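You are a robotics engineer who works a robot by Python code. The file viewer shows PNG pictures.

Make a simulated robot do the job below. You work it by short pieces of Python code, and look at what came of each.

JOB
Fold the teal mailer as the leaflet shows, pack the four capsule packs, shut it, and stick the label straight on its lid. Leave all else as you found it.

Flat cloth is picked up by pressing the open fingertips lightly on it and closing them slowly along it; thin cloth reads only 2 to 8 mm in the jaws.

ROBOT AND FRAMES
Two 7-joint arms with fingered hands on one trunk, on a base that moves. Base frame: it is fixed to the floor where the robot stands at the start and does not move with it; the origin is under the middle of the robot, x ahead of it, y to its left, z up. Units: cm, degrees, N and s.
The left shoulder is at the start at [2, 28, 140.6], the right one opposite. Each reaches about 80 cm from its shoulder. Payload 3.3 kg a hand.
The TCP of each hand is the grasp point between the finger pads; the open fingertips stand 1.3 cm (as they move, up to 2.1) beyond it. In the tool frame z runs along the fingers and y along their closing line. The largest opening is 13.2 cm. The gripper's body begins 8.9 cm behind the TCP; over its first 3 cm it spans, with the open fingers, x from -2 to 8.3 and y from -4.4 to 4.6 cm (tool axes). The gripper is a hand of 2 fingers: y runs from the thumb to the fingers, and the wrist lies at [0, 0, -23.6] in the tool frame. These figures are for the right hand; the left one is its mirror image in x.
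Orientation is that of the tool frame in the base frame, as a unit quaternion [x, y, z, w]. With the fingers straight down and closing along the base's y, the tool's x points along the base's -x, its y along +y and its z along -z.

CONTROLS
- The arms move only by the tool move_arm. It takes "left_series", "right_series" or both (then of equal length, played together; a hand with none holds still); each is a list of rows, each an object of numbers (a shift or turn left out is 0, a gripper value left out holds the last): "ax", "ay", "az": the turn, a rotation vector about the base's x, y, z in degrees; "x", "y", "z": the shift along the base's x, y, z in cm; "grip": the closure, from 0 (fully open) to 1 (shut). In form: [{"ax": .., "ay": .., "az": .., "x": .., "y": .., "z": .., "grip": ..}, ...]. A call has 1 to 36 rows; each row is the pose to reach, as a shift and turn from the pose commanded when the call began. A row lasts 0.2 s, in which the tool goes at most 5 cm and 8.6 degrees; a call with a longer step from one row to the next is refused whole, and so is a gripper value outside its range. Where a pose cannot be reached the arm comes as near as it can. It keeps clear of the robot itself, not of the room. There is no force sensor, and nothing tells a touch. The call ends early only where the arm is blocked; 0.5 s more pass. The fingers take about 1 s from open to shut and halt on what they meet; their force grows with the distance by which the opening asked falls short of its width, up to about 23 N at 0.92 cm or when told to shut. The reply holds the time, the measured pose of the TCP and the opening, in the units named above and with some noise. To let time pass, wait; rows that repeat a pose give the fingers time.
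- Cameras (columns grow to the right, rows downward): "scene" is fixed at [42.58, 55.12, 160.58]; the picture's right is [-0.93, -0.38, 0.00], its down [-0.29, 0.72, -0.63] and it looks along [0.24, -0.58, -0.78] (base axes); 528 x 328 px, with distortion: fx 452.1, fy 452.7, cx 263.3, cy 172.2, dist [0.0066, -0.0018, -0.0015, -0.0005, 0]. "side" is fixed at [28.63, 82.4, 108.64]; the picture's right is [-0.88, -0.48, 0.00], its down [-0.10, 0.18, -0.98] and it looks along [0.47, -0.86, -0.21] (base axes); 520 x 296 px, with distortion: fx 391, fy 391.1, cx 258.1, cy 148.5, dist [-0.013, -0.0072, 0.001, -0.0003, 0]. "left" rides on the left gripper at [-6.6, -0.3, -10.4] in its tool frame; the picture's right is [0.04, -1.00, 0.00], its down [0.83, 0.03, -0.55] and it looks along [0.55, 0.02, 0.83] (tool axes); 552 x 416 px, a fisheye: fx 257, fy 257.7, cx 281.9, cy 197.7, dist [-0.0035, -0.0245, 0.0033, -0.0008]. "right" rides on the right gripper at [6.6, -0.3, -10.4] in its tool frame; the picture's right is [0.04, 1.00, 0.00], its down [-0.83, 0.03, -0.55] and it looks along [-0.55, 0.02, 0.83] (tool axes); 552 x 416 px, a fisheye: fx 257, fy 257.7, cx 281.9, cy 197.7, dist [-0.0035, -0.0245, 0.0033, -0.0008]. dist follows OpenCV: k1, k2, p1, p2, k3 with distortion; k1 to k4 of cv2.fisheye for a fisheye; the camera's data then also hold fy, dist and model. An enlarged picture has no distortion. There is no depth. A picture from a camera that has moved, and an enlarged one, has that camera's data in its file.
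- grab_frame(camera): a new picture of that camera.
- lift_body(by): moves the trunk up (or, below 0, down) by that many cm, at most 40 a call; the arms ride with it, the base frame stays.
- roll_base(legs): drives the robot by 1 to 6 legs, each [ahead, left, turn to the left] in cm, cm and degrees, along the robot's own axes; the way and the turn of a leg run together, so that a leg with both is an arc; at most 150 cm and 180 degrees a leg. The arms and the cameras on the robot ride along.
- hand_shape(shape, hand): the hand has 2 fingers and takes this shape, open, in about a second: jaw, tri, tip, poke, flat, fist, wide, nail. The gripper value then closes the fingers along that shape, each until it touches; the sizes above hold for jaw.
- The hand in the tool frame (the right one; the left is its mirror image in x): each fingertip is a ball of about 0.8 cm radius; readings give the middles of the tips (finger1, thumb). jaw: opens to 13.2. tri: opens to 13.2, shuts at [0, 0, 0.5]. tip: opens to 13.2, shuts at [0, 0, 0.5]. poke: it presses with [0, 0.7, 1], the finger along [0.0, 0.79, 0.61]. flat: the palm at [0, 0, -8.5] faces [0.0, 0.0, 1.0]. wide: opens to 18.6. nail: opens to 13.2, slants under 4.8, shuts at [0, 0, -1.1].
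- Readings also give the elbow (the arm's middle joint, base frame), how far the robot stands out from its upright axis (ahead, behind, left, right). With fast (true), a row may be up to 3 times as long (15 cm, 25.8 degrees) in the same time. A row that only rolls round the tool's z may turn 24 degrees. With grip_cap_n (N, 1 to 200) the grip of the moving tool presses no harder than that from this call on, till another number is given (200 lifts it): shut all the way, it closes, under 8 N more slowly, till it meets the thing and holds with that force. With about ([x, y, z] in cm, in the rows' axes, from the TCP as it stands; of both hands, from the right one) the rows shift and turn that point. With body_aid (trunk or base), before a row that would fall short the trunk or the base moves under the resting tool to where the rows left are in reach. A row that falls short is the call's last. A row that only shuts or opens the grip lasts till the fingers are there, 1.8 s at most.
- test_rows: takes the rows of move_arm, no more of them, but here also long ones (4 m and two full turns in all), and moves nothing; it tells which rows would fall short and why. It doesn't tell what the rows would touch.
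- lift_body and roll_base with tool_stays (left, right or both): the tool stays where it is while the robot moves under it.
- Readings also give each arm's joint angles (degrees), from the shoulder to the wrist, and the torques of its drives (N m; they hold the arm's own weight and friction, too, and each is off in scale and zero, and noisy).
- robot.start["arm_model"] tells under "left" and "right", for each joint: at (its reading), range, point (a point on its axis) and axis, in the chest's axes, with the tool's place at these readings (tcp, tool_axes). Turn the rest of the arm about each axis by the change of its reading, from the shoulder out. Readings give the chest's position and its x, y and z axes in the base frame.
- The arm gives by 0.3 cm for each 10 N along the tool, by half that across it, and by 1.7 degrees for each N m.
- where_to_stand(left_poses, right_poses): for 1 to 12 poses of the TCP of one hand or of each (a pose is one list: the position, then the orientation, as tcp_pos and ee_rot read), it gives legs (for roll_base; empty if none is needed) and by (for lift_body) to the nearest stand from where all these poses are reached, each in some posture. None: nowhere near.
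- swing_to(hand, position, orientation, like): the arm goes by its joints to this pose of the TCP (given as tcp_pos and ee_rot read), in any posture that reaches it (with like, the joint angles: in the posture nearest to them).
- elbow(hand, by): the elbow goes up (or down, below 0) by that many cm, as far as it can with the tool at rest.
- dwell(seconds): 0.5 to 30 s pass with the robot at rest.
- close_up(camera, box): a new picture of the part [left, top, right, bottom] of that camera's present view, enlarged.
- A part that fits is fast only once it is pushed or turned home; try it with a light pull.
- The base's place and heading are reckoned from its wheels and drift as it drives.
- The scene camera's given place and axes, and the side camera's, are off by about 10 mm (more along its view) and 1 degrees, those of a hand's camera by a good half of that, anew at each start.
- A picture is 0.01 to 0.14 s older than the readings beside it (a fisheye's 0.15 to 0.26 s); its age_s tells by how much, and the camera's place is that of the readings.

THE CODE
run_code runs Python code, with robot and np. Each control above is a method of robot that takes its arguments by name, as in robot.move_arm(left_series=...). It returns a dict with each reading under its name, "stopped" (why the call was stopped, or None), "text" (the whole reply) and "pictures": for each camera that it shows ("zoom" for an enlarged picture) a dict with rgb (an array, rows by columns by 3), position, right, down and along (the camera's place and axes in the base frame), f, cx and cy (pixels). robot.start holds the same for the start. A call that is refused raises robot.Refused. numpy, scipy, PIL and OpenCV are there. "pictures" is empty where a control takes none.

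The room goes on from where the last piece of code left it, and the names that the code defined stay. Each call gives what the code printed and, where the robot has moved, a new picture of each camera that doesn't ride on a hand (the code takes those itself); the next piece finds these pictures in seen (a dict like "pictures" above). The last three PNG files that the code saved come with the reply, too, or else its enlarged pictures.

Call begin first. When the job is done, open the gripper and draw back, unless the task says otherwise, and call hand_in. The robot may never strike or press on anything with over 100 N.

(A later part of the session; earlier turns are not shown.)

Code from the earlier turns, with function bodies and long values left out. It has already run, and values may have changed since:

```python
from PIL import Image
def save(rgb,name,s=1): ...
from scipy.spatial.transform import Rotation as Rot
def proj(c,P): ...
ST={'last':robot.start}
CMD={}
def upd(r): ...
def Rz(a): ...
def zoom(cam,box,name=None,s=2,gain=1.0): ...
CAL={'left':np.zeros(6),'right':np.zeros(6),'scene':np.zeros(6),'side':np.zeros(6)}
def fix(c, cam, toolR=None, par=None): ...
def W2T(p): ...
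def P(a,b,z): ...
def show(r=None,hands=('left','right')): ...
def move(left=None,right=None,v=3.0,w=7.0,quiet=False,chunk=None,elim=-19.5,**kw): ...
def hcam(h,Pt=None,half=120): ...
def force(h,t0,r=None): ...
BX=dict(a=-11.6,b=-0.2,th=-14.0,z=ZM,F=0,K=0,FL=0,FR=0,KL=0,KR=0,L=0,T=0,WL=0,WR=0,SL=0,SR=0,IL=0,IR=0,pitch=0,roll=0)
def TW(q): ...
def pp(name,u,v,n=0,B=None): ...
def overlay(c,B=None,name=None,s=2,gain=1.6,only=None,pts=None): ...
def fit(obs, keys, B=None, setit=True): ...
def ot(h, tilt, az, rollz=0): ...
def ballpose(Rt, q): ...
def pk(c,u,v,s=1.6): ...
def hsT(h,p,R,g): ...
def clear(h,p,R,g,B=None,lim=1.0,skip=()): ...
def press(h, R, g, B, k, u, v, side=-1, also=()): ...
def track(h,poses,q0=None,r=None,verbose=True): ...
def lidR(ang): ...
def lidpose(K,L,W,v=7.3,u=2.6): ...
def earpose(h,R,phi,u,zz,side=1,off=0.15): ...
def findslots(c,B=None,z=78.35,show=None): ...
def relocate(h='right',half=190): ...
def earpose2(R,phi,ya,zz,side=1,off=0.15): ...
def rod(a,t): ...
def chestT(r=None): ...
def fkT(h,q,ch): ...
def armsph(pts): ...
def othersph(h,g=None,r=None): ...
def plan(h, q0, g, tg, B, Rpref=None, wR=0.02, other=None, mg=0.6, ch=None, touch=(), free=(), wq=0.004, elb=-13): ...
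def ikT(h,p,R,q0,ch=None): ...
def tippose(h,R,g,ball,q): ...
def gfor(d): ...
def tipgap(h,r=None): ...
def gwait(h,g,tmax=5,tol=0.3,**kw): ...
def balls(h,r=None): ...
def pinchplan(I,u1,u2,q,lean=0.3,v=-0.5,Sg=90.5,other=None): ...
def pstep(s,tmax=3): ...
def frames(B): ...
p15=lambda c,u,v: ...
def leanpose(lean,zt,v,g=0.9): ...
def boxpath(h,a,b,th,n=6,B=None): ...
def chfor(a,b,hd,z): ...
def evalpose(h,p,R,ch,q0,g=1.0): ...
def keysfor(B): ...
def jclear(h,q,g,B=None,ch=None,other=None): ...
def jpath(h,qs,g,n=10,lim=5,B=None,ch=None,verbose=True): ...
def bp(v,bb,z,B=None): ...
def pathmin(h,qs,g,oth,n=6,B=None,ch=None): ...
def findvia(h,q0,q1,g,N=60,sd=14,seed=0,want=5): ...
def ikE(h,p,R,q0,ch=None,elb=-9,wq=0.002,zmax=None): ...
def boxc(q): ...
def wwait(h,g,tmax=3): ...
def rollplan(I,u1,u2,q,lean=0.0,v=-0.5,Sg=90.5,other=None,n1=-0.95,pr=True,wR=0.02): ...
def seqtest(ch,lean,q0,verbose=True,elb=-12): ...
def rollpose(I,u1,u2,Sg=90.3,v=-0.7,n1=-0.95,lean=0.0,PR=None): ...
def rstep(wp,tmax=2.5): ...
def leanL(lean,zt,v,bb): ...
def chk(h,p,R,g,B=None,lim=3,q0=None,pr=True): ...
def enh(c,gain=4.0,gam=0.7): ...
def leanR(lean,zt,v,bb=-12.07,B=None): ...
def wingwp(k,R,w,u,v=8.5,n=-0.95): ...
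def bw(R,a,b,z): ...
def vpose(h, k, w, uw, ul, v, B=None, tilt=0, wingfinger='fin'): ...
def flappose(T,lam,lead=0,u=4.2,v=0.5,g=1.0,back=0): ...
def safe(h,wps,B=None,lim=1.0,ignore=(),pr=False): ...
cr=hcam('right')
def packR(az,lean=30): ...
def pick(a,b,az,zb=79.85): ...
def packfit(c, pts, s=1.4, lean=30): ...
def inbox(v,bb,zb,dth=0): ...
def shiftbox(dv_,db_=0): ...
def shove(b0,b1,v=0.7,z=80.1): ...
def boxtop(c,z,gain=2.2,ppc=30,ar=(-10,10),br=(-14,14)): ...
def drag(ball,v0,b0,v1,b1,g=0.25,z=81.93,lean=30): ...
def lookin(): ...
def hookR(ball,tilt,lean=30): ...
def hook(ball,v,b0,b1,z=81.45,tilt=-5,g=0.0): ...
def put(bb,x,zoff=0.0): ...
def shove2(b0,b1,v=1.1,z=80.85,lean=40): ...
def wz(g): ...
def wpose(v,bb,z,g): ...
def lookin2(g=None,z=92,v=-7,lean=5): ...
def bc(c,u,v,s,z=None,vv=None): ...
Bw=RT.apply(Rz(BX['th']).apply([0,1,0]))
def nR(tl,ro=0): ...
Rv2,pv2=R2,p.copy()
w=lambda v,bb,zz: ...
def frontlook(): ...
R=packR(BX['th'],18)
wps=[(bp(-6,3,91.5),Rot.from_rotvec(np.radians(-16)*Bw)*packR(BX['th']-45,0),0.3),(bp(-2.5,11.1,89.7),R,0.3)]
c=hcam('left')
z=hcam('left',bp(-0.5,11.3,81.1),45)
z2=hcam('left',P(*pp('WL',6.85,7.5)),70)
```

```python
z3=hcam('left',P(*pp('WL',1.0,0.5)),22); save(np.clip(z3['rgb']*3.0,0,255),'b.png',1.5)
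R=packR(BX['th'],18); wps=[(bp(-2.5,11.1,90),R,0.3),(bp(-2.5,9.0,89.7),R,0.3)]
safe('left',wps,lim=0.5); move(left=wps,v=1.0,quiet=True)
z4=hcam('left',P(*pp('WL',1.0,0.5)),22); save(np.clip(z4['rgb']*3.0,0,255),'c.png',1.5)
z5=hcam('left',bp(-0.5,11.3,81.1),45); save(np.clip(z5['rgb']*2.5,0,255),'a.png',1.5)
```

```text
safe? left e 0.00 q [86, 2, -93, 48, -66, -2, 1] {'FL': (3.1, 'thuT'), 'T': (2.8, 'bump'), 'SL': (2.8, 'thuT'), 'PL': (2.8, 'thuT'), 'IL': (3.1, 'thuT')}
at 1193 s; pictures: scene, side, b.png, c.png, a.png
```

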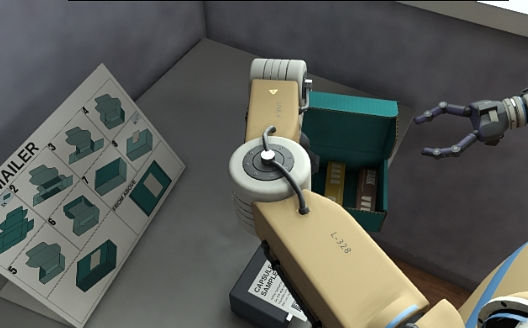

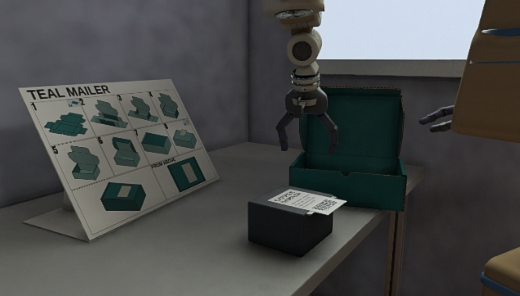

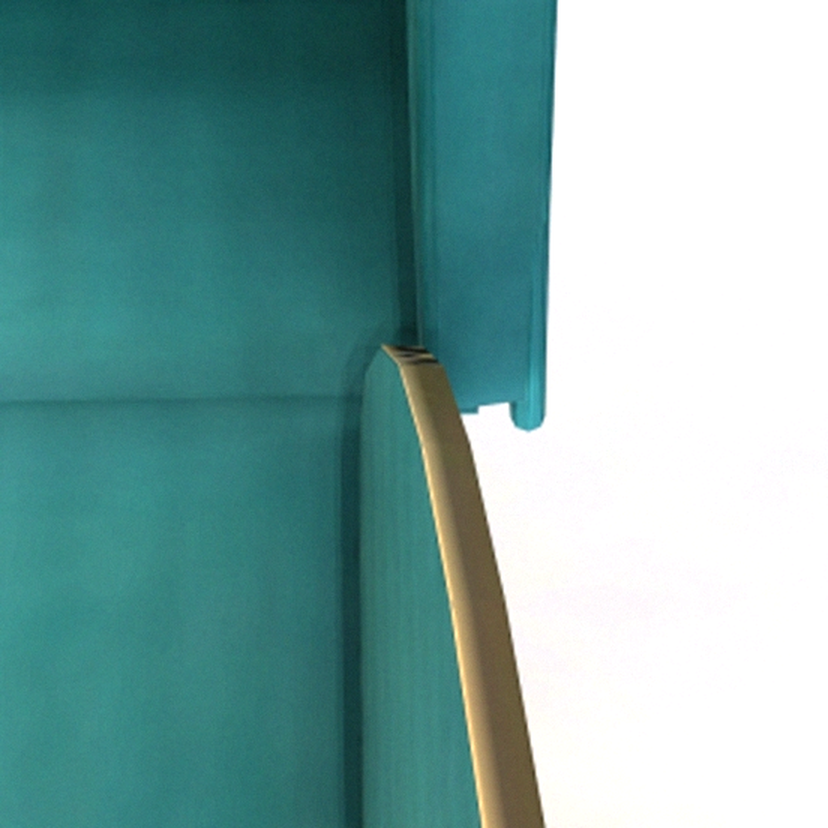

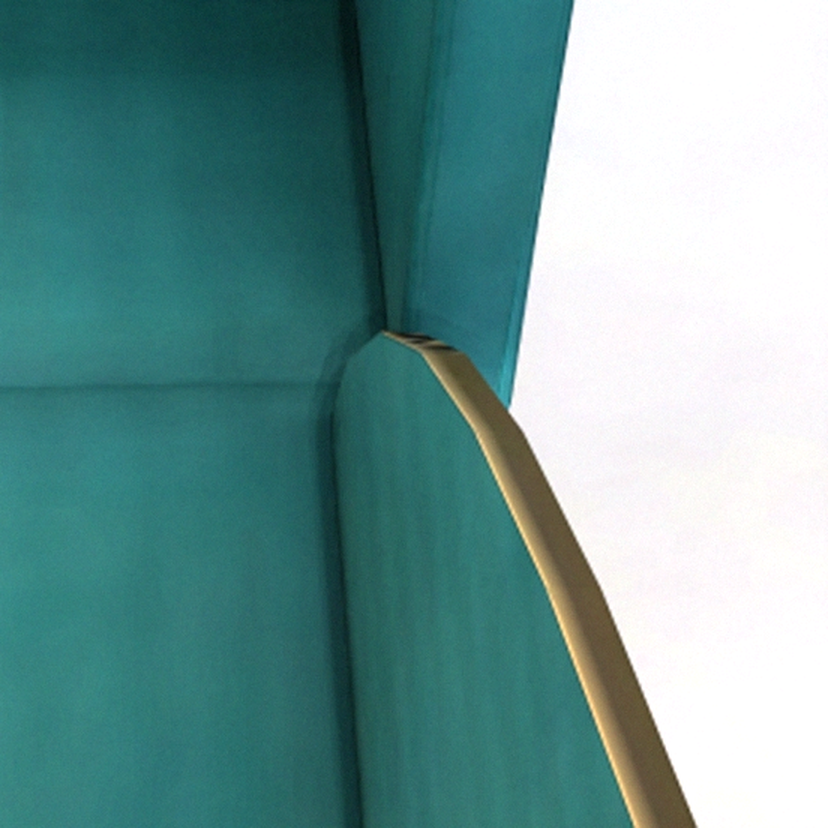

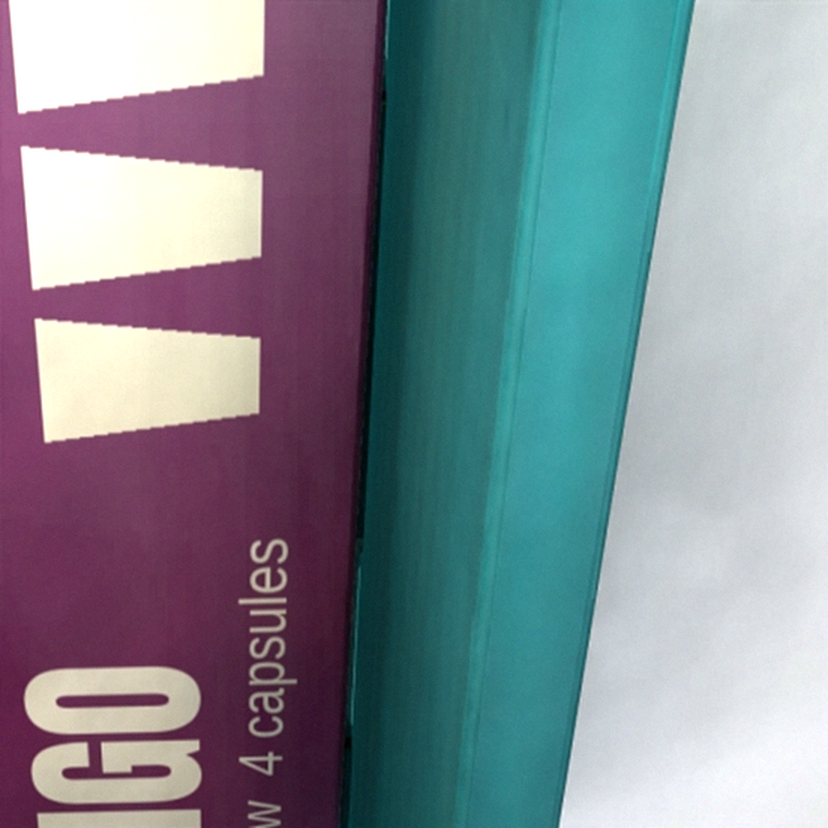

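```python
BX['WL']=85; BX['WR']=87
move(left=[(bp(-9,2,96),packR(BX['th'],25),0.4)],v=1.5,quiet=True); show()
Rr=CMD['right'][1]
for rz in (0,90,180,270):
    print(rz,round(np.degrees((ot('right',66,28,rz)*Rr.inv()).magnitude()),1))
for az in (25,35,45):
  for tilt in (55,70):
    for rz in (180,135,90,225,270):
        R=ot('right',tilt,az,rz); p=ballpose(R,W2T(bp(9.0,-4,83.5)))
        q,t=ikE('right',p,R,ST['last']['right_joint angles']); o=jclear('right',q,1.0)[0]
        print(az,tilt,rz,t,{k:'%s %.1f'%(l,d) for k,(d,l) in o.items() if d<1.0 or (k in('wall','window') and d<8)})
```

```text
left T [-17.36  21.94  96.13] err [0.21 0.16 0.13] rerr 0.1 z [ 0.14 -0.4  -0.91] open 7.9 elb [-17.  54. 124.] q [93, 20, -89, 102, -71, -13, 36]
right T [-31.77   1.01  94.98] err [ 0.02  0.01 -0.05] rerr 0.3 z [ 0.82  0.42 -0.4 ] open 6.45 elb [-76. -10. 102.] q [3, 45, -5, 121, -51, -6, -43]
0 176.9
90 86.9
180 3.2
270 93.1
25 55 180 q [30, 22, -28, 78, -48, -19, -59] e 0.00 elb [-61.  -6. 100.] {'K': 'fin2 -1.0', 'L': 'fin0 0.1', 'WR': 'fin0 -1.2', 'PR': 'fin0 0.9', 'IR': 'fin0 0.9'}
25 55 135 q [34, 26, -38, 79, -42, -15, -98] e 0.00 elb [-61.  -8. 101.] {'K': 'fin2 -0.9', 'KR': 'fin0 -0.9', 'L': 'fin0 -0.4', 'WR': 'fin0 -0.5', 'SR': 'fin0 -0.7', 'PR': 'fin0 -1.0', 'IR': 'fin0 -1.1'}
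25 55 90 q [37, 29, -46, 80, -38, -13, -138] e 0.00 elb [-61.  -9. 102.] {'K': 'thu2 0.0', 'KR': 'fin0 0.7', 'L': 'thu2 0.0', 'WR': 'body 0.1', 'SR': 'fin0 0.7'}
25 55 225 q [28, 16, -17, 76, -53, -25, -21] e 0.00 elb [-60.  -4.  99.] {'K': 'fin2 -1.0', 'L': 'fin0 -1.1', 'WR': 'body -0.7'}
25 55 270 q [26, 10, -6, 75, -58, -31, 16] e 0.00 elb [-59.  -1.  98.] {'K': 'fin2 -0.1', 'KR': 'thu0 0.7', 'L': 'fin2 -0.1', 'WR': 'body 0.1', 'SR': 'thu0 0.7'}
25 70 180 q [24, 21, -26, 72, -38, 0, -70] e 0.00 elb [-63.  -5.  98.] {'K': 'fin2 -1.0', 'KR': 'fin0 -0.4', 'L': 'fin0 0.4', 'WR': 'fin0 -0.8', 'SR': 'fin0 -0.9', 'PR': 'fin0 -0.9', 'IR': 'fin0 -0.9'}
25 70 135 q [26, 26, -36, 74, -30, 4, -108] e 0.00 elb [-63.  -6.  99.] {'K': 'fin2 -0.9', 'KR': 'fin0 -1.1', 'SR': 'fin0 -1.0', 'PR': 'fin0 0.7', 'IR': 'fin0 -0.8'}
25 70 90 q [30, 30, -47, 75, -23, 6, -146] e 0.00 elb [-63.  -8. 101.] {'K': 'thuT 0.0', 'KR': 'fin0 0.7', 'L': 'thu2 0.1', 'WR': 'thu0 0.8', 'SR': 'fin0 0.7'}
25 70 225 q [22, 16, -15, 70, -46, -4, -32] e 0.00 elb [-62.  -2.  97.] {'K': 'fin2 -1.0', 'L': 'fin0 -0.8', 'WR': 'fin0 -1.0'}
25 70 270 q [21, 10, -4, 68, -53, -10, 5] e 0.00 elb [-62.  -0.  97.] {'K': 'fin2 0.0', 'KR': 'thu0 0.8', 'L': 'fin2 0.0', 'WR': 'fin0 0.8', 'SR': 'thu0 0.7'}
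35 55 180 q [39, 22, -32, 65, -55, -8, -65] e 0.00 elb [-58.  -7. 102.] {'K': 'fin2 -0.9', 'L': 'fin0 -0.8', 'WR': 'fin0 -0.9', 'PR': 'fin0 0.8', 'IR': 'fin0 0.8'}
35 55 135 q [42, 26, -43, 67, -49, -3, -103] e 0.00 elb [-58.  -9. 104.] {'K': 'fin1 -1.1', 'KR': 'fin0 -0.3', 'L': 'fin0 -0.3', 'WR': 'fin0 -0.2', 'SR': 'fin0 -0.2', 'PR': 'fin0 0.1', 'IR': 'fin0 -0.2'}
35 55 90 q [43, 27, -46, 68, -47, -2, -146] e 0.00 elb [-58.  -9. 104.] {'K': 'thuT -0.0', 'L': 'thu2 0.1'}
35 55 225 q [37, 18, -21, 63, -61, -14, -26] e 0.00 elb [-57.  -6. 101.] {'K': 'fin2 -1.0', 'L': 'fin0 -1.1', 'WR': 'fin0 -0.1'}
35 55 270 q [35, 13, -10, 61, -66, -22, 12] e 0.00 elb [-57.  -4. 101.] {'K': 'fin2 -0.1', 'L': 'fin2 -0.1'}
35 70 180 q [35, 23, -34, 57, -46, 14, -73] e 0.00 elb [-59.  -7. 101.] {'K': 'fin0 -0.9', 'KR': 'fin0 -0.7', 'L': 'fin0 -0.6', 'WR': 'fin0 -0.7', 'SR': 'fin0 -0.8', 'PR': 'fin0 -1.0', 'IR': 'fin0 -1.0'}
35 70 135 q [38, 27, -46, 60, -37, 18, -109] e 0.00 elb [-60.  -8. 102.] {'K': 'fin1 -1.1', 'KR': 'fin0 -0.4', 'SR': 'fin0 -0.2', 'IR': 'fin0 -0.1'}
35 70 90 q [39, 29, -53, 62, -31, 20, -149] e 0.00 elb [-60.  -9. 103.] {'K': 'thuT 0.0', 'L': 'thu2 0.3'}
35 70 225 q [34, 19, -23, 54, -55, 8, -36] e 0.00 elb [-59.  -6. 101.] {'K': 'fin2 -0.9', 'L': 'fin0 -1.0', 'WR': 'fin0 -0.4'}
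35 70 270 q [33, 15, -10, 50, -62, 0, 0] e 0.00 elb [-58.  -4. 100.] {'K': 'finT -0.0', 'L': 'fin2 0.1'}
45 55 180 q [52, 22, -46, 47, -59, 8, -72] e 0.01 elb [-54.  -8. 107.] {'K': 'fin2 -1.0', 'L': 'fin0 -0.9', 'WR': 'fin0 -0.4', 'PR': 'fin0 0.7', 'IR': 'fin0 0.7', 'window': 'j5 6.9'}
45 55 135 q [54, 24, -54, 50, -54, 13, -110] e 0.01 elb [-54.  -9. 107.] {'K': 'fin2 -0.6', 'KR': 'fin0 0.7', 'L': 'fin0 0.8', 'WR': 'fin0 0.8', 'SR': 'fin0 0.9', 'IR': 'fin0 0.9', 'window': 'j5 7.4'}
45 55 90 q [55, 25, -59, 52, -51, 15, -152] e 0.01 elb [-54. -10. 108.] {'K': 'thuT -0.1', 'L': 'thu2 0.2', 'window': 'j5 7.7'}
45 55 225 q [50, 18, -32, 42, -66, 0, -36] e 0.01 elb [-53.  -7. 106.] {'K': 'fin2 -0.9', 'L': 'fin0 -1.0', 'WR': 'fin0 0.9', 'window': 'j5 6.2'}
45 55 270 q [49, 16, -27, 40, -68, -4, 6] e 0.01 elb [-53.  -7. 106.] {'K': 'fin2 -0.1', 'L': 'fin2 -0.1', 'window': 'j5 6.0'}
45 70 180 q [52, 23, -65, 40, -39, 39, -65] e 0.01 elb [-55.  -9. 106.] {'K': 'fin0 -1.2', 'KR': 'fin0 -0.1', 'L': 'fin0 -0.6', 'WR': 'fin0 -0.5', 'SR': 'fin0 0.1', 'PR': 'fin0 -0.0', 'IR': 'fin0 -0.1', 'window': 'j5 7.0'}
45 70 135 q [53, 25, -71, 44, -32, 40, -104] e 0.01 elb [-55.  -9. 106.] {'K': 'fin2 -0.7', 'KR': 'fin0 0.7', 'SR': 'fin0 0.9', 'IR': 'fin0 0.9', 'window': 'j5 7.4'}
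45 70 90 q [53, 26, -76, 46, -26, 41, -143] e 0.01 elb [-55.  -9. 107.] {'K': 'thuT -0.0', 'L': 'thu2 0.5', 'window': 'j5 7.7'}
45 70 225 q [52, 22, -60, 36, -46, 37, -27] e 0.01 elb [-54.  -8. 106.] {'K': 'fin2 -0.9', 'L': 'fin1 -1.1', 'WR': 'fin0 0.5', 'window': 'j5 6.6'}
45 70 270 q [52, 20, -56, 32, -50, 37, 13] e 0.01 elb [-53.  -7. 106.] {'K': 'finT -0.0', 'L': 'fin2 0.2', 'window': 'j5 6.3'}
at 1195 s; pictures: scene, side
```

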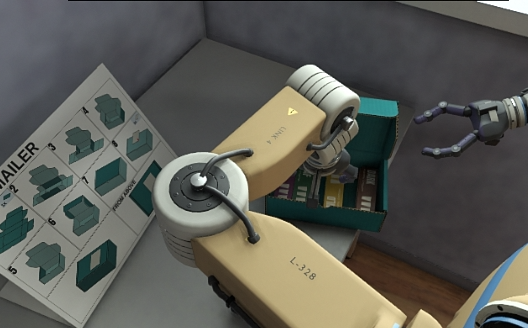

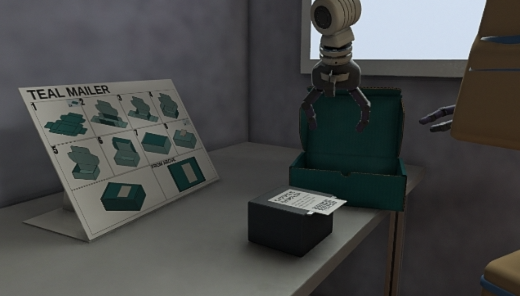

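```python
Rb=ot('right',65,30,270); print('cam dir',boxc(W2T(bp(0,0,80)+Rb.apply([6.6,0,0]))))
bs=lambda v,bb=-2,z=83.3:(ballpose(Rb,W2T(bp(v,bb,z))),Rb,1.0)
wps=[(P(-29,-2,95),ot('right',66,29,225),0.8),bs(11.5,-7,91),bs(11,-3,85),bs(10.1)]
safe('right',wps,lim=0.6,pr=True)
move(right=wps,v=1.5,w=6,chunk=4,elim=-14)
c=hcam('right'); overlay(c,name='a.png',s=1.4,gain=2.0)
```

```text
cam dir [-6.47 -1.31 80.  ]
   [-31.1   0.3  95. ] q [6, 40, -1, 116, -59, -6, -33] e 0.00 elb [-74.  -9. 101.] {}
   [-30.4  -0.5  95. ] q [9, 38, 0, 113, -62, -6, -22] e 0.00 elb [-73.  -9. 100.] {}
   [-29.7  -1.2  95. ] q [11, 37, 0, 110, -64, -5, -12] e 0.00 elb [-72.  -9. 100.] {}
   [-29.  -2.  95.] q [14, 36, 1, 107, -67, -5, -1] e 0.00 elb [-71.  -9. 100.] {}
   [-26.7  -1.7  94.1] q [18, 33, -3, 101, -66, -7, 7] e 0.00 elb [-69.  -9. 100.] {'L': 'finT 1.8', 'WR': 'finT 1.8'}
   [-24.5  -1.4  93.1] q [21, 30, -5, 95, -66, -9, 14] e 0.00 elb [-66.  -8. 100.] {'L': 'fin2 1.2', 'WR': 'fin2 1.2'}
   [-22.2  -1.1  92.2] q [25, 26, -6, 88, -66, -11, 21] e 0.00 elb [-64.  -7. 100.] {'L': 'fin2 2.0', 'WR': 'fin1 2.2'}
   [-19.9  -0.7  91.2] q [28, 22, -7, 81, -66, -12, 27] e 0.00 elb [-62.  -7. 100.] {'L': 'finT 2.8'}
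   [-18.7  -0.2  89.2] q [29, 20, -10, 75, -62, -11, 22] e 0.00 elb [-61.  -6. 100.] {'L': 'finT 2.5'}
   [-17.5   0.4  87.2] q [31, 19, -12, 68, -59, -10, 17] e 0.00 elb [-60.  -5. 100.] {'K': 'thuT 2.3', 'L': 'finT 2.2', 'WR': 'cam 2.5'}
   [-16.3   1.   85.2] q [33, 17, -14, 61, -56, -7, 13] e 0.00 elb [-58.  -5. 100.] {'K': 'finT 2.0', 'KR': 'cam 2.8', 'L': 'cam 1.6', 'WR': 'cam 1.2', 'SR': 'cam 2.3', 'PR': 'cam 2.3', 'IR': 'cam 2.6'}
   [-15.7   2.2  83.5] q [33, 14, -16, 57, -53, -6, 9] e 0.00 elb [-58.  -4. 100.] {'K': 'finT 1.1', 'KR': 'cam 0.8', 'L': 'fin2 1.1', 'WR': 'cam 0.1', 'SR': 'cam 0.3', 'PR': 'cam 0.3', 'IR': 'cam 0.7', 'table': 'thu1 2.7'}
safe? right e 0.00 q [33, 14, -16, 57, -53, -6, 9] {'K': (1.1, 'finT'), 'KR': (0.8, 'cam'), 'L': (1.1, 'fin2'), 'WR': (0.1, 'cam'), 'SR': (0.3, 'cam'), 'PR': (0.3, 'cam'), 'IR': (0.7, 'cam'), 'table': (2.7, 'thu1')}
Traceback (most recent call last):
  File "code230", line 5, in <module>
    safe('right',wps,lim=0.6,pr=True)
    ~~~~^^^^^^^^^^^^^^^^^^^^^^^^^^^^^
  File "code168", line 14, in safe
    if bad or em>0.3: raise RuntimeError('not safe: %s e %.2f'%(bad,em))
                      ^^^^^^^^^^^^^^^^^^^^^^^^^^^^^^^^^^^^^^^^^^^^^^^^^^
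RuntimeError: not safe: {'WR': (0.1, 'cam'), 'SR': (0.3, 'cam'), 'PR': (0.3, 'cam')} e 0.00
at 1195 s; pictures: none, as the robot has not moved
```

```python
Rb=ot('right',66,32,270)
bs=lambda v,bb=-4.5,z=83.3:(ballpose(Rb,W2T(bp(v,bb,z))),Rb,1.0)
wps=[(P(-29,-3,95),ot('right',66,29,225),0.8),bs(12,-9,91),bs(11.3,-5.5,85),bs(10.1)]
safe('right',wps,lim=0.6)
chk('right',*bs(9.0))
move(right=wps,v=1.5,w=6,chunk=4,elim=-14)
c=hcam('right'); overlay(c,name='a.png',s=1.4,gain=2.0)
```

```text
safe? right e 0.00 q [31, 19, -17, 59, -55, -1, 11] {'K': (1.1, 'finT'), 'KR': (2.6, 'thu0'), 'L': (1.1, 'fin2'), 'WR': (2.4, 'fin2'), 'SR': (2.2, 'cam'), 'PR': (2.2, 'cam'), 'IR': (2.8, 'cam'), 'table': (2.6, 'thu1')}
   [-18.4   2.4  83.5] q [28, 14, -7, 61, -60, -9, 6] e 0.00 elb [-60.  -3.  99.] {'K': 'finT -0.0', 'KR': 'thu0 1.6', 'L': 'fin2 0.0', 'WR': 'fin0 1.5', 'SR': 'thu0 1.6', 'PR': 'cam 2.2', 'IR': 'thu0 2.0', 'table': 'thu1 2.6'}
right T [-18.09   1.49  83.55] err [-0.07  0.12  0.05] rerr 0.7 z [ 0.77  0.49 -0.41] open 0.0 elb [-60.  -6. 100.] q [30, 20, -20, 63, -54, -1, 14]
at 1203 s; pictures: scene, side, a.png
```

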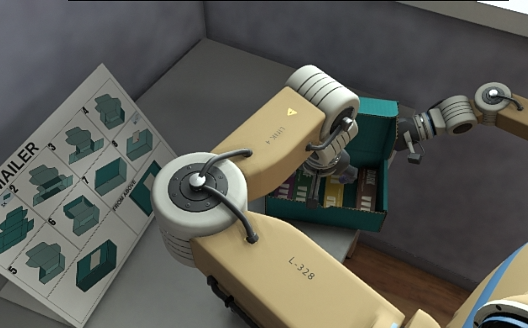

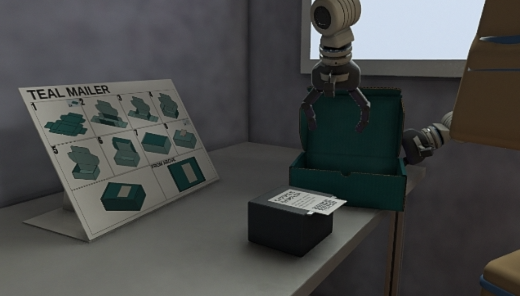

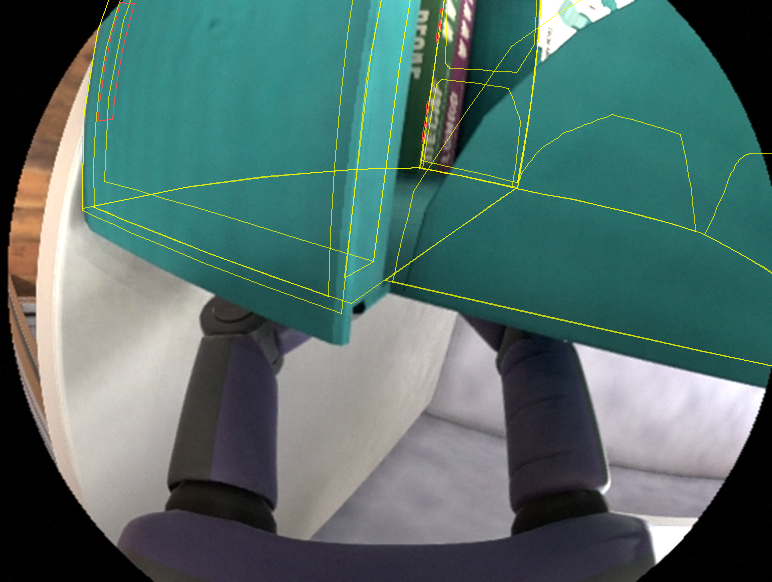

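```python
move(right=[bs(9.05)],v=0.3,elim=-14,quiet=True); print(np.round([boxc(b) for b in balls('right')],2).tolist())
c=hcam('right'); overlay(c,name='a.png',s=1.4,gain=2.0)
wps=[(bp(-11,-2,101),packR(BX['th'],32),0.4)]
safe('left',wps,lim=0.8); move(left=wps,v=1.5)
cl=hcam('left'); overlay(cl,name='b.png',s=1.6,gain=2.2)
zs=fix(zoom('side',[275,70,435,225]),'side') if 'side' in CAL else zoom('side',[275,70,435,225]); overlay(zs,name='c.png',s=1.6,gain=2.5)
```

```text
[[9.05, -4.17, 83.76], [9.19, -4.6, 82.92]]
safe? left e 0.00 q [104, 22, -94, 120, -66, -15, 53] {}
left T [-21.68  22.58 100.89] err [ 0.32  0.18 -0.11] rerr 0.3 z [ 0.17 -0.5  -0.85] open 7.9 elb [-17.  55. 127.] q [100, 22, -88, 121, -72, -16, 52]
at 1207 s; pictures: scene, side, a.png, b.png, c.png
```

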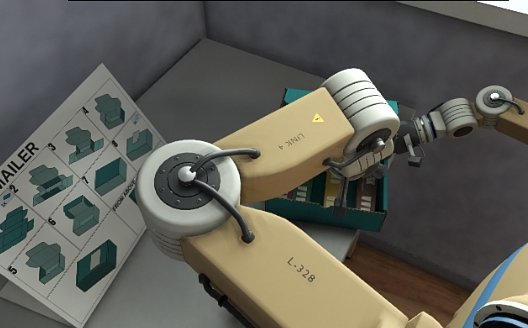

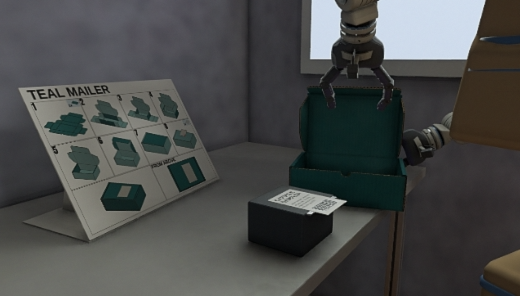

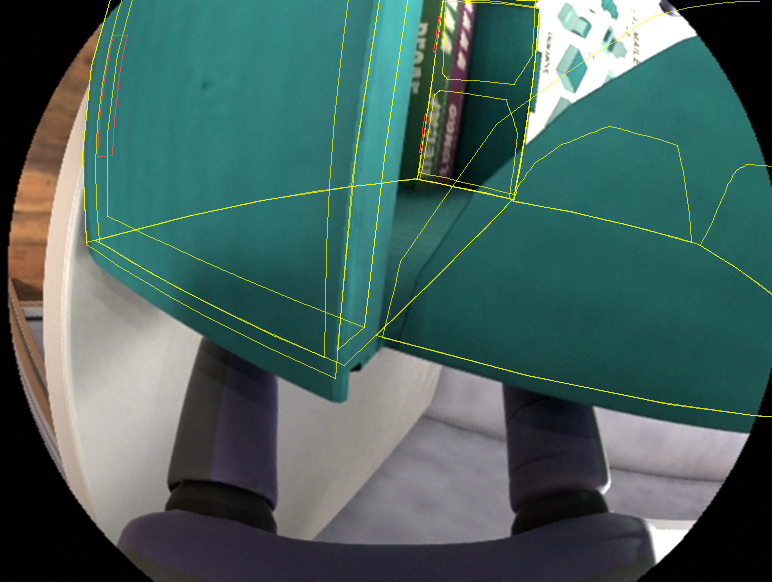

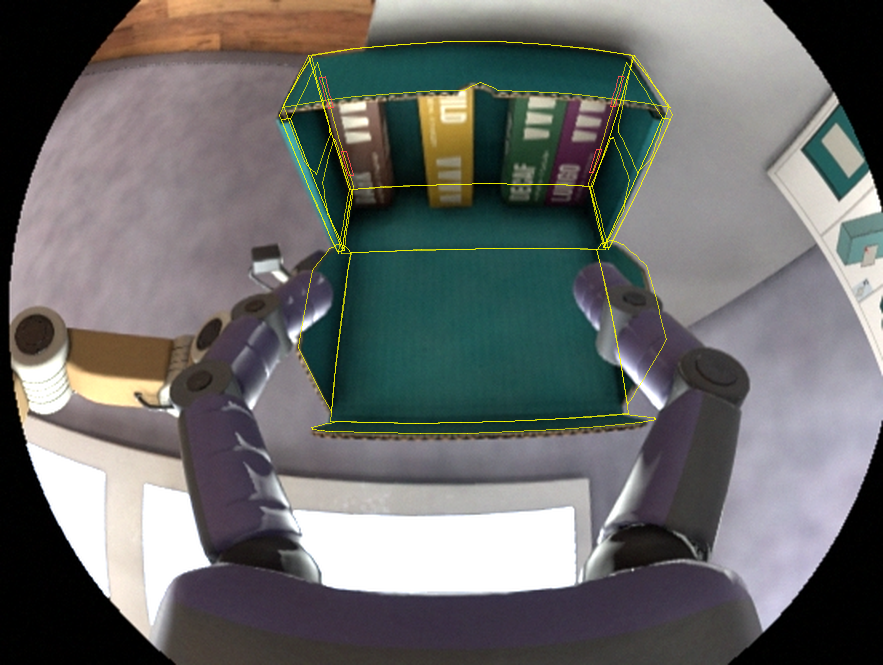

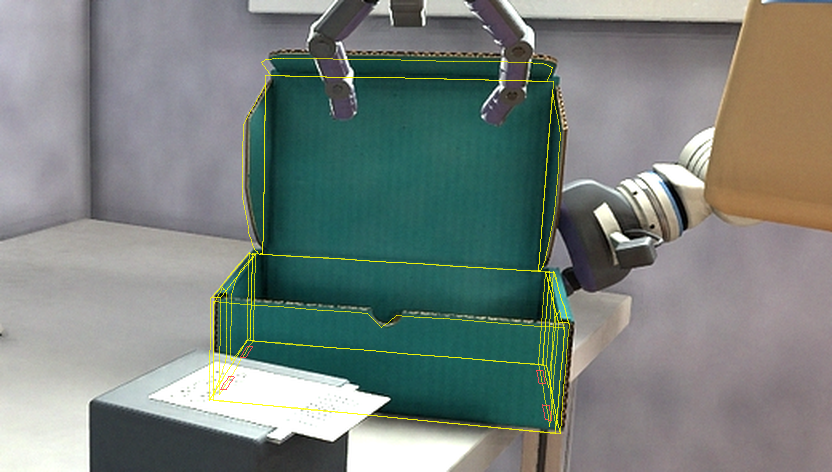

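```python
u0=(proj(cl,TW(pp('T',7.25,0)))[0]+.5)*1.6-.5; u1=(proj(zs,TW(pp('T',7.25,0)))[0]+.5)*1.6-.5; print(u0,u1)
B=fit([pk(cl,u0[0],437.5,1.6)+('T',7.25,0,0),pk(zs,u1[0],53,1.6)+('T',7.25,0,0)],['T'])
def LB(al,ph): return dict(BX,L=180-BX['K']-al,T=ph)
print(boxc(pp('L',0,0)),boxc(pp('L',15.4,0,0,LB(0,90))),boxc(pp('T',7.25,0,0,LB(0,90))),boxc(pp('T',3,0,1,LB(0,90))))
def lidpose(al,ph,u,lean,g=0.4,b0=-2,off=0.95):
    B=LB(al,ph); o,U,V,N=frames(B)['T']; q=o+u*U-off*N+b0*Rz(BX['th']).apply([0,1,0]); R=packR(BX['th'],lean)
    return (ballpose(R,q),R,g),B
PATH=[(86.8,67,4.8,28),(80,72,4.7,29),(70,78,4.6,31),(55,85,4.35,35),(42,92,4.1,40),(33,100,3.9,44),(28,105,3.8,47),(22,105,3.7,49)]
q=None
for a in PATH:
    w_,B=lidpose(*a); print(a,'ball',np.round(boxc(W2T(w_[0]+w_[1].apply([0,0,0.48]))),1),'tip',np.round(boxc(pp('T',7.25,0,0,B)),2)); q=chk('left',*w_,B=B,q0=q)[0]
```

```text
[490.21 432.53] [401.13  60.17]
{'T': 68.78} res [0.13 0.14]
[ 8.02  0.   86.05] [-7.38 -0.   86.05] [-7.38 -0.   78.8 ] [-6.38  0.   83.05]
(86.8, 67, 4.8, 28) ball [  3.   -2.  103.9] tip [  0.34   0.   103.88]
   [-17.6   9.4 104.4] q [107, -4, -95, 69, -66, 3, 31] e 0.00 elb [-22.  43. 130.] {'T': 'finT -0.0'}
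(80, 72, 4.7, 29) ball [  0.8  -2.  102.8] tip [ -1.84   0.   102.22]
   [-18.3  11.4 103.2] q [105, 2, -94, 80, -65, -2, 36] e 0.00 elb [-21.  45. 130.] {'T': 'thuT -0.0'}
(70, 78, 4.6, 31) ball [ -1.9  -2.  100.8] tip [-4.43 -0.   99.51]
   [-19.2  14.  101.2] q [102, 8, -94, 93, -64, -9, 40] e 0.00 elb [-19.  48. 128.] {'T': 'thuT -0.0'}
(55, 85, 4.35, 35) ball [-5.1 -2.  97.3] tip [-7.09 -0.   95.04]
   [-20.2  17.   97.7] q [97, 16, -96, 107, -59, -21, 42] e 0.00 elb [-17.  52. 125.] {'T': 'thuT -0.0'}
(42, 92, 4.1, 40) ball [-6.8 -2.  93.8] tip [-8.09  0.   90.8 ]
   [-20.8  18.7  94.2] q [90, 22, -100, 114, -50, -32, 36] e 0.00 elb [-16.  55. 122.] {'T': 'finT -0.0'}
(33, 100, 3.9, 44) ball [-7.3 -2.  91.2] tip [-7.73  0.   87.76]
   [-20.9  19.2  91.6] q [83, 26, -103, 115, -38, -39, 25] e 0.00 elb [-16.  57. 118.] {'L': 'fin2 3.0', 'T': 'finT -0.0'}
(28, 105, 3.8, 47) ball [-7.4 -2.  89.8] tip [-7.21  0.   86.22]
   [-20.9  19.3  90.1] q [79, 28, -105, 115, -27, -42, 16] e 0.00 elb [-17.  58. 116.] {'L': 'fin2 2.8', 'T': 'finT -0.0'}
(22, 105, 3.7, 49) ball [-7.7 -2.  88.3] tip [-7.14  0.   84.62]
   [-21.   19.6  88.6] q [75, 30, -108, 114, -17, -44, 7] e 0.00 elb [-17.  59. 115.] {'F': 'thuT 1.5', 'L': 'fin2 2.6', 'T': 'finT -0.0'}
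at 1207 s; pictures: none, as the robot has not moved
```

```python
def lidpath(a0,a1,n):
    return [lidpose(*(np.array(a0)+(np.array(a1)-np.array(a0))*t))[0] for t in np.linspace(0,1,n+1)[1:]]
def look3(al=None,ph=None):
    global cl,zs,cr
    cl=hcam('left'); zs=fix(zoom('side',[275,70,435,225]),'side'); cr=hcam('right')
    B=LB(al,ph) if al is not None else BX
    overlay(cl,B,name='b.png',s=1.6,gain=2.2,only=('F','L','T','WL','WR')); overlay(zs,B,name='c.png',s=1.6,gain=2.5,only=('F','L','T','WL','WR')); overlay(cr,B,name='a.png',s=1.2,gain=2.2,only=('F','L','T','WL','WR'))
PATH[0]=(86.8,68.8,4.8,28)
w0=lidpose(*PATH[0])[0]
wps=[(bp(-7,-2,107),w0[1],0.4),(w0[0]+[0,0,3],w0[1],0.4),(w0[0]+[0,0,0.6],w0[1],0.4)]
safe('left',wps,lim=0.3); move(left=wps,v=1.5,quiet=True)
t0=np.array(ST['last']['left_joint torques']); tr0=np.array(ST['last']['right_joint torques'])
move(left=[w0]+lidpath(PATH[0],PATH[1],2)+lidpath(PATH[1],PATH[2],3)+lidpath(PATH[2],PATH[3],4),v=0.6,quiet=True)
print(np.round([boxc(b) for b in balls('left')],2).tolist(),force('right',tr0))
look3(55,85)
```

```text
safe? left e 0.00 q [112, -4, -102, 71, -60, 8, 36] {'T': (0.6, 'thuT')}
[[-5.19, -6.56, 97.13], [-5.24, 3.06, 97.17]] [ 1.11  0.56 -0.45]
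at 1216 s; pictures: scene, side, b.png, c.png, a.png
```

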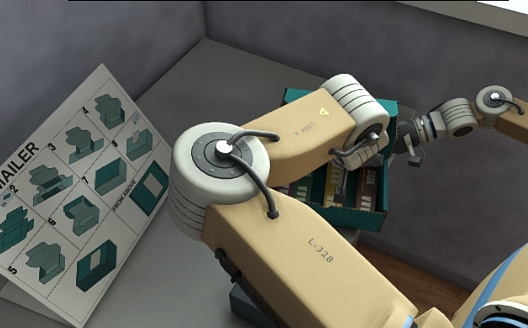

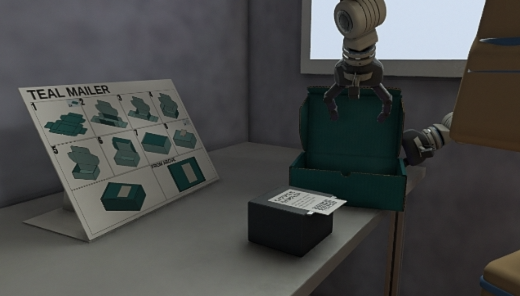

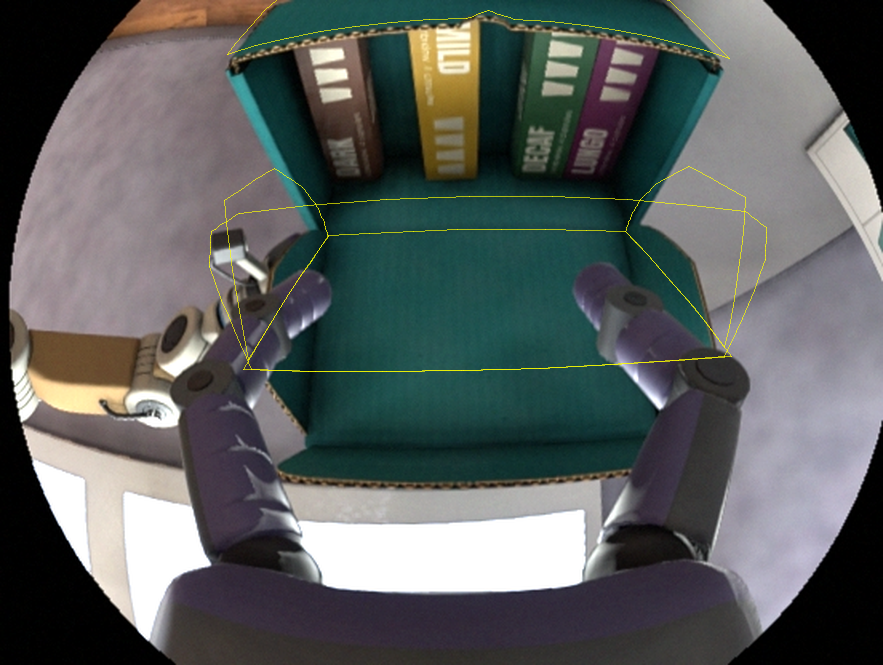

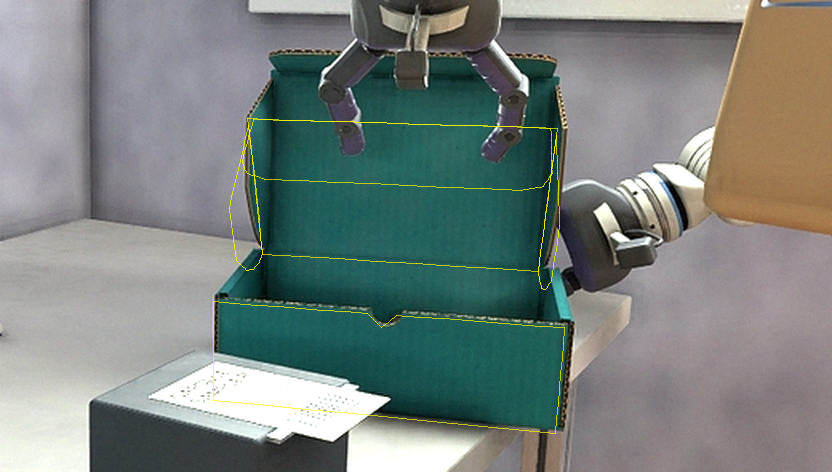

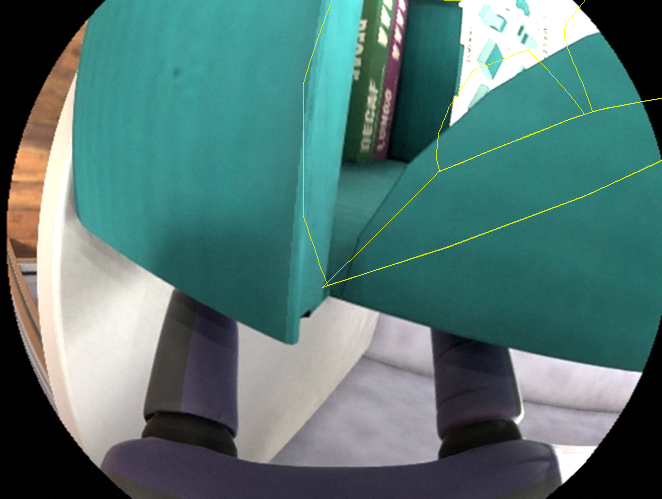

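```python
wps=[(bp(-7,-2,100),packR(BX['th'],30),0.4),(bp(-6,-2,107),w0[1],0.4),(w0[0]+[0,0,3],w0[1],0.4),(w0[0]+[0,0,0.6],w0[1],0.4)]
safe('left',wps,lim=0.3); move(left=wps,v=1.5,quiet=True)
ims=[]
def snap(al,ph):
    zs=fix(zoom('side',[275,70,435,225]),'side'); cl=hcam('left'); B=LB(al,ph)
    a=overlay(zs,B,s=1.0,gain=2.5,only=('L','T','WL','WR')).crop((120,0,420,296)); b=overlay(cl,B,s=1.0,gain=2.2,only=('L','T','WL','WR')).crop((60,0,520,296))
    I=Image.new('RGB',(760,296)); I.paste(a,(0,0)); I.paste(b,(300,0)); ims.append(I)
    print(al,ph,np.round([boxc(b) for b in balls('left')],2).tolist(),'FL',force('left',t0),'FR',force('right',tr0))
def sheet(name='a.png'):
    I=Image.new('RGB',(760,296*len(ims)))
    for i,m in enumerate(ims): I.paste(m,(0,296*i))
    I.resize((int(I.width*1.25),int(I.height*1.25)),Image.LANCZOS).save(name); ims.clear()
t0=np.array(ST['last']['left_joint torques']); tr0=np.array(ST['last']['right_joint torques'])
move(left=[w0],v=0.4,quiet=True); snap(86.8,68.8)
move(left=lidpath(PATH[0],PATH[1],2),v=0.4,quiet=True); snap(80,72)
move(left=lidpath(PATH[1],(75,75,4.65,30),2),v=0.4,quiet=True); snap(75,75)
sheet()
```

```text
safe? left e 0.00 q [111, -4, -101, 71, -60, 8, 36] {'T': (0.6, 'thuT')}
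86.8 68.8 [[2.86, -6.62, 103.69], [2.84, 2.89, 103.71]] FL [-0.11 -0.97 -1.71] FR [ 0.91  0.39 -0.41]
80 72 [[0.8, -6.73, 102.74], [0.75, 2.93, 102.7]] FL [-0.92 -0.79 -1.51] FR [ 0.71  0.33 -0.34]
75 75 [[-0.56, -6.63, 101.83], [-0.66, 2.95, 101.78]] FL [-1.58 -0.18 -1.34] FR [ 0.77  0.3  -0.3 ]
at 1225 s; pictures: scene, side, a.png
```

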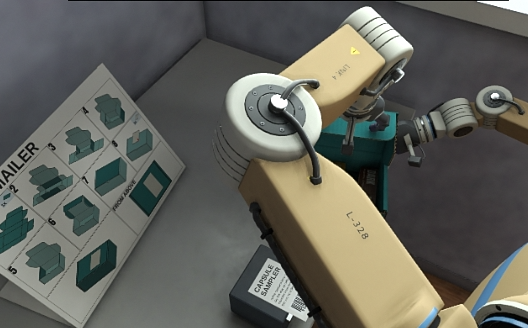

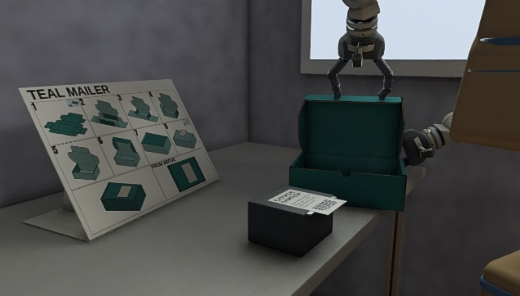

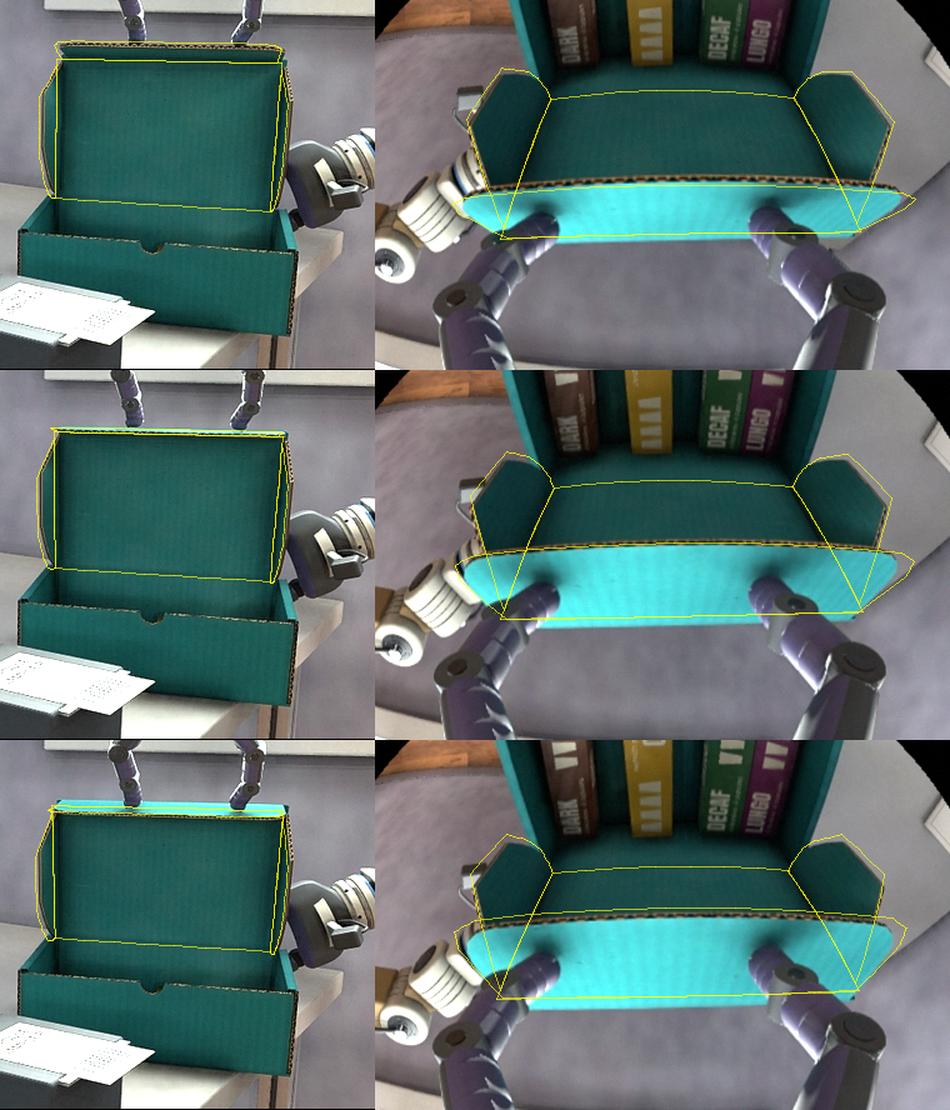

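```python
look3(80,82)
```

```text
at 1226 s; pictures: scene, side, b.png, c.png, a.png
```

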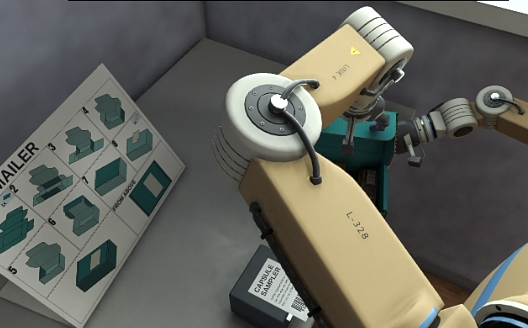

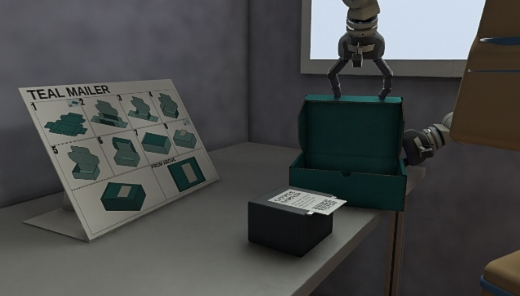

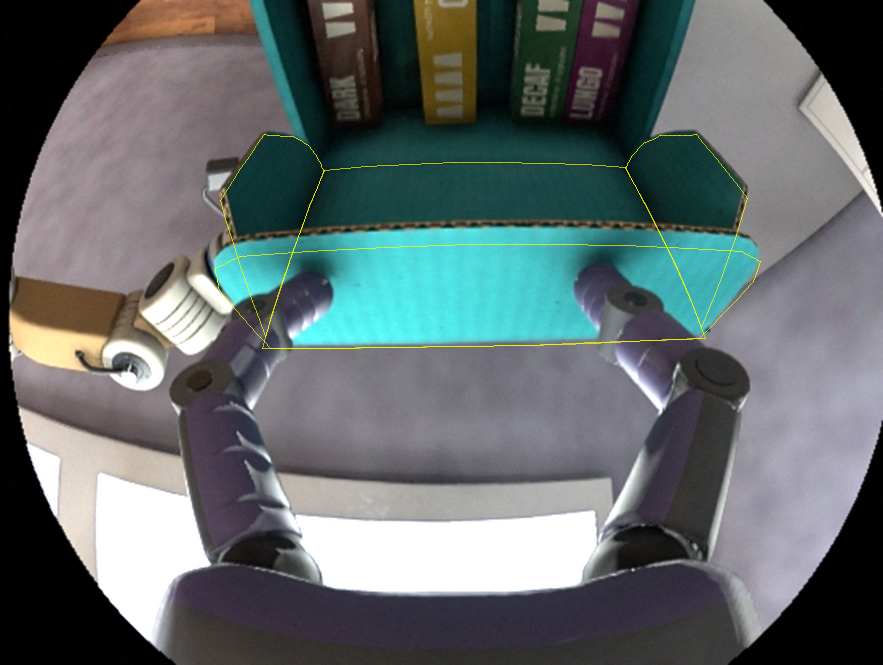

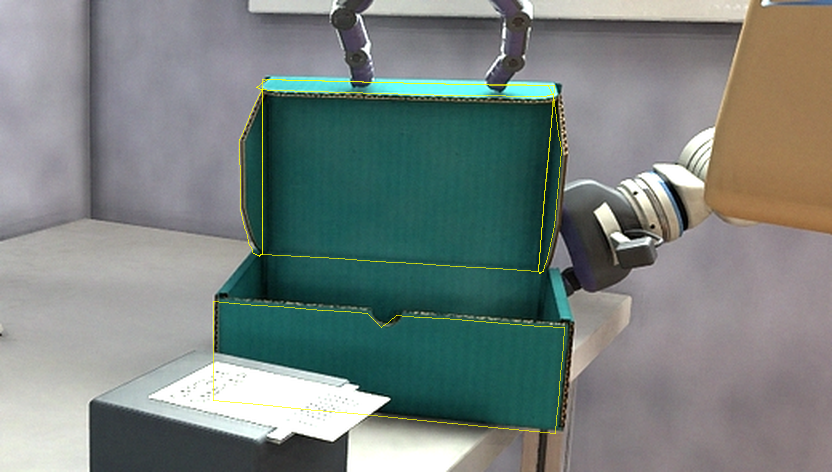

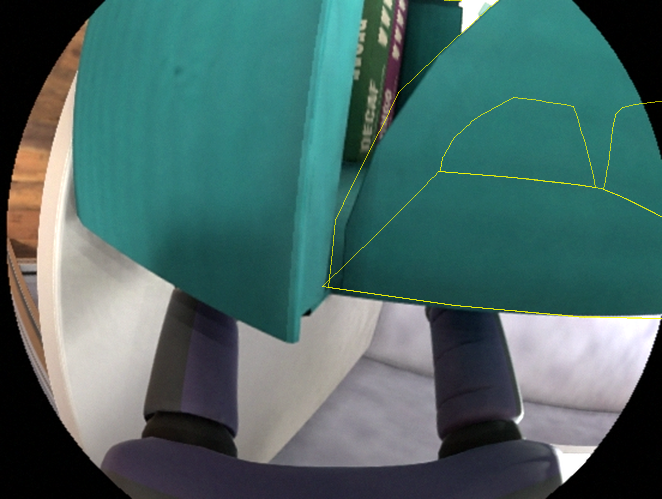

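```python
def lid2(al,r,lean=30,g=0.4,b0=-2,off=0.97,extra=0):
    o,U,V,N=frames(LB(al,69))['L']; n=np.sqrt(max(off**2-max(0,r-15.4)**2,0))+extra
    q=o+r*U-n*N+b0*Rz(BX['th']).apply([0,1,0]); R=packR(BX['th'],lean); return (ballpose(R,q),R,g)
rA=lambda al: float(np.interp(al,[12,18,30,45,60,75,87],[14.5,14.6,14.9,15.3,15.65,15.85,15.95]))
def lidrun(a0,a1,v=0.6,lean=30):
    n=max(1,int(abs(a1-a0)/3)); move(left=[lid2(a,rA(a),lean) for a in np.linspace(a0,a1,n+1)[1:]],v=v,quiet=True)
move(left=[lidpose(*PATH[1])[0],w0,(w0[0]+[0,0,2],w0[1],0.4)],v=0.6,quiet=True)
ws=lid2(89,15.95,28)
wps=[(ws[0]+[0,0,3],ws[1],0.4),ws]
safe('left',wps,lim=0.1); move(left=wps,v=0.8,quiet=True)
t0=np.array(ST['last']['left_joint torques'])
lidrun(89,80); snap(80,69); lidrun(80,70); snap(70,69); lidrun(70,60); snap(60,69); sheet()
```

```text
safe? left e 0.01 q [110, -19, -118, 46, -49, 23, 34] {'L': (0.5, 'finT'), 'T': (0.5, 'finT')}
["left hand out of reach, approached as far as the arm can: row 8 (row 8: the arm would meet the robot's body; short by 1.0 cm and 0.0 degrees)"]
left T [-15.94   4.94 105.52] err [-0.09  0.85  3.08] rerr 0.2 z [ 0.15 -0.44 -0.88] open 7.97 elb [-27.  39. 131.] q [111, -16, -104, 47, -61, 16, 26]
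Traceback (most recent call last):
  File "code237", line 11, in <module>
    safe('left',wps,lim=0.1); move(left=wps,v=0.8,quiet=True)
                              ~~~~^^^^^^^^^^^^^^^^^^^^^^^^^^^
  File "code24", line 27, in move
    print([l for l in r['text'].split('\n') if 'short' in l or 'stopped' in l]); show(r,hs); sync(r,hs); raise RuntimeError('stopped or short')
                                                                                                         ^^^^^^^^^^^^^^^^^^^^^^^^^^^^^^^^^^^^^^
RuntimeError: stopped or short
at 1230 s; pictures: scene, side
```

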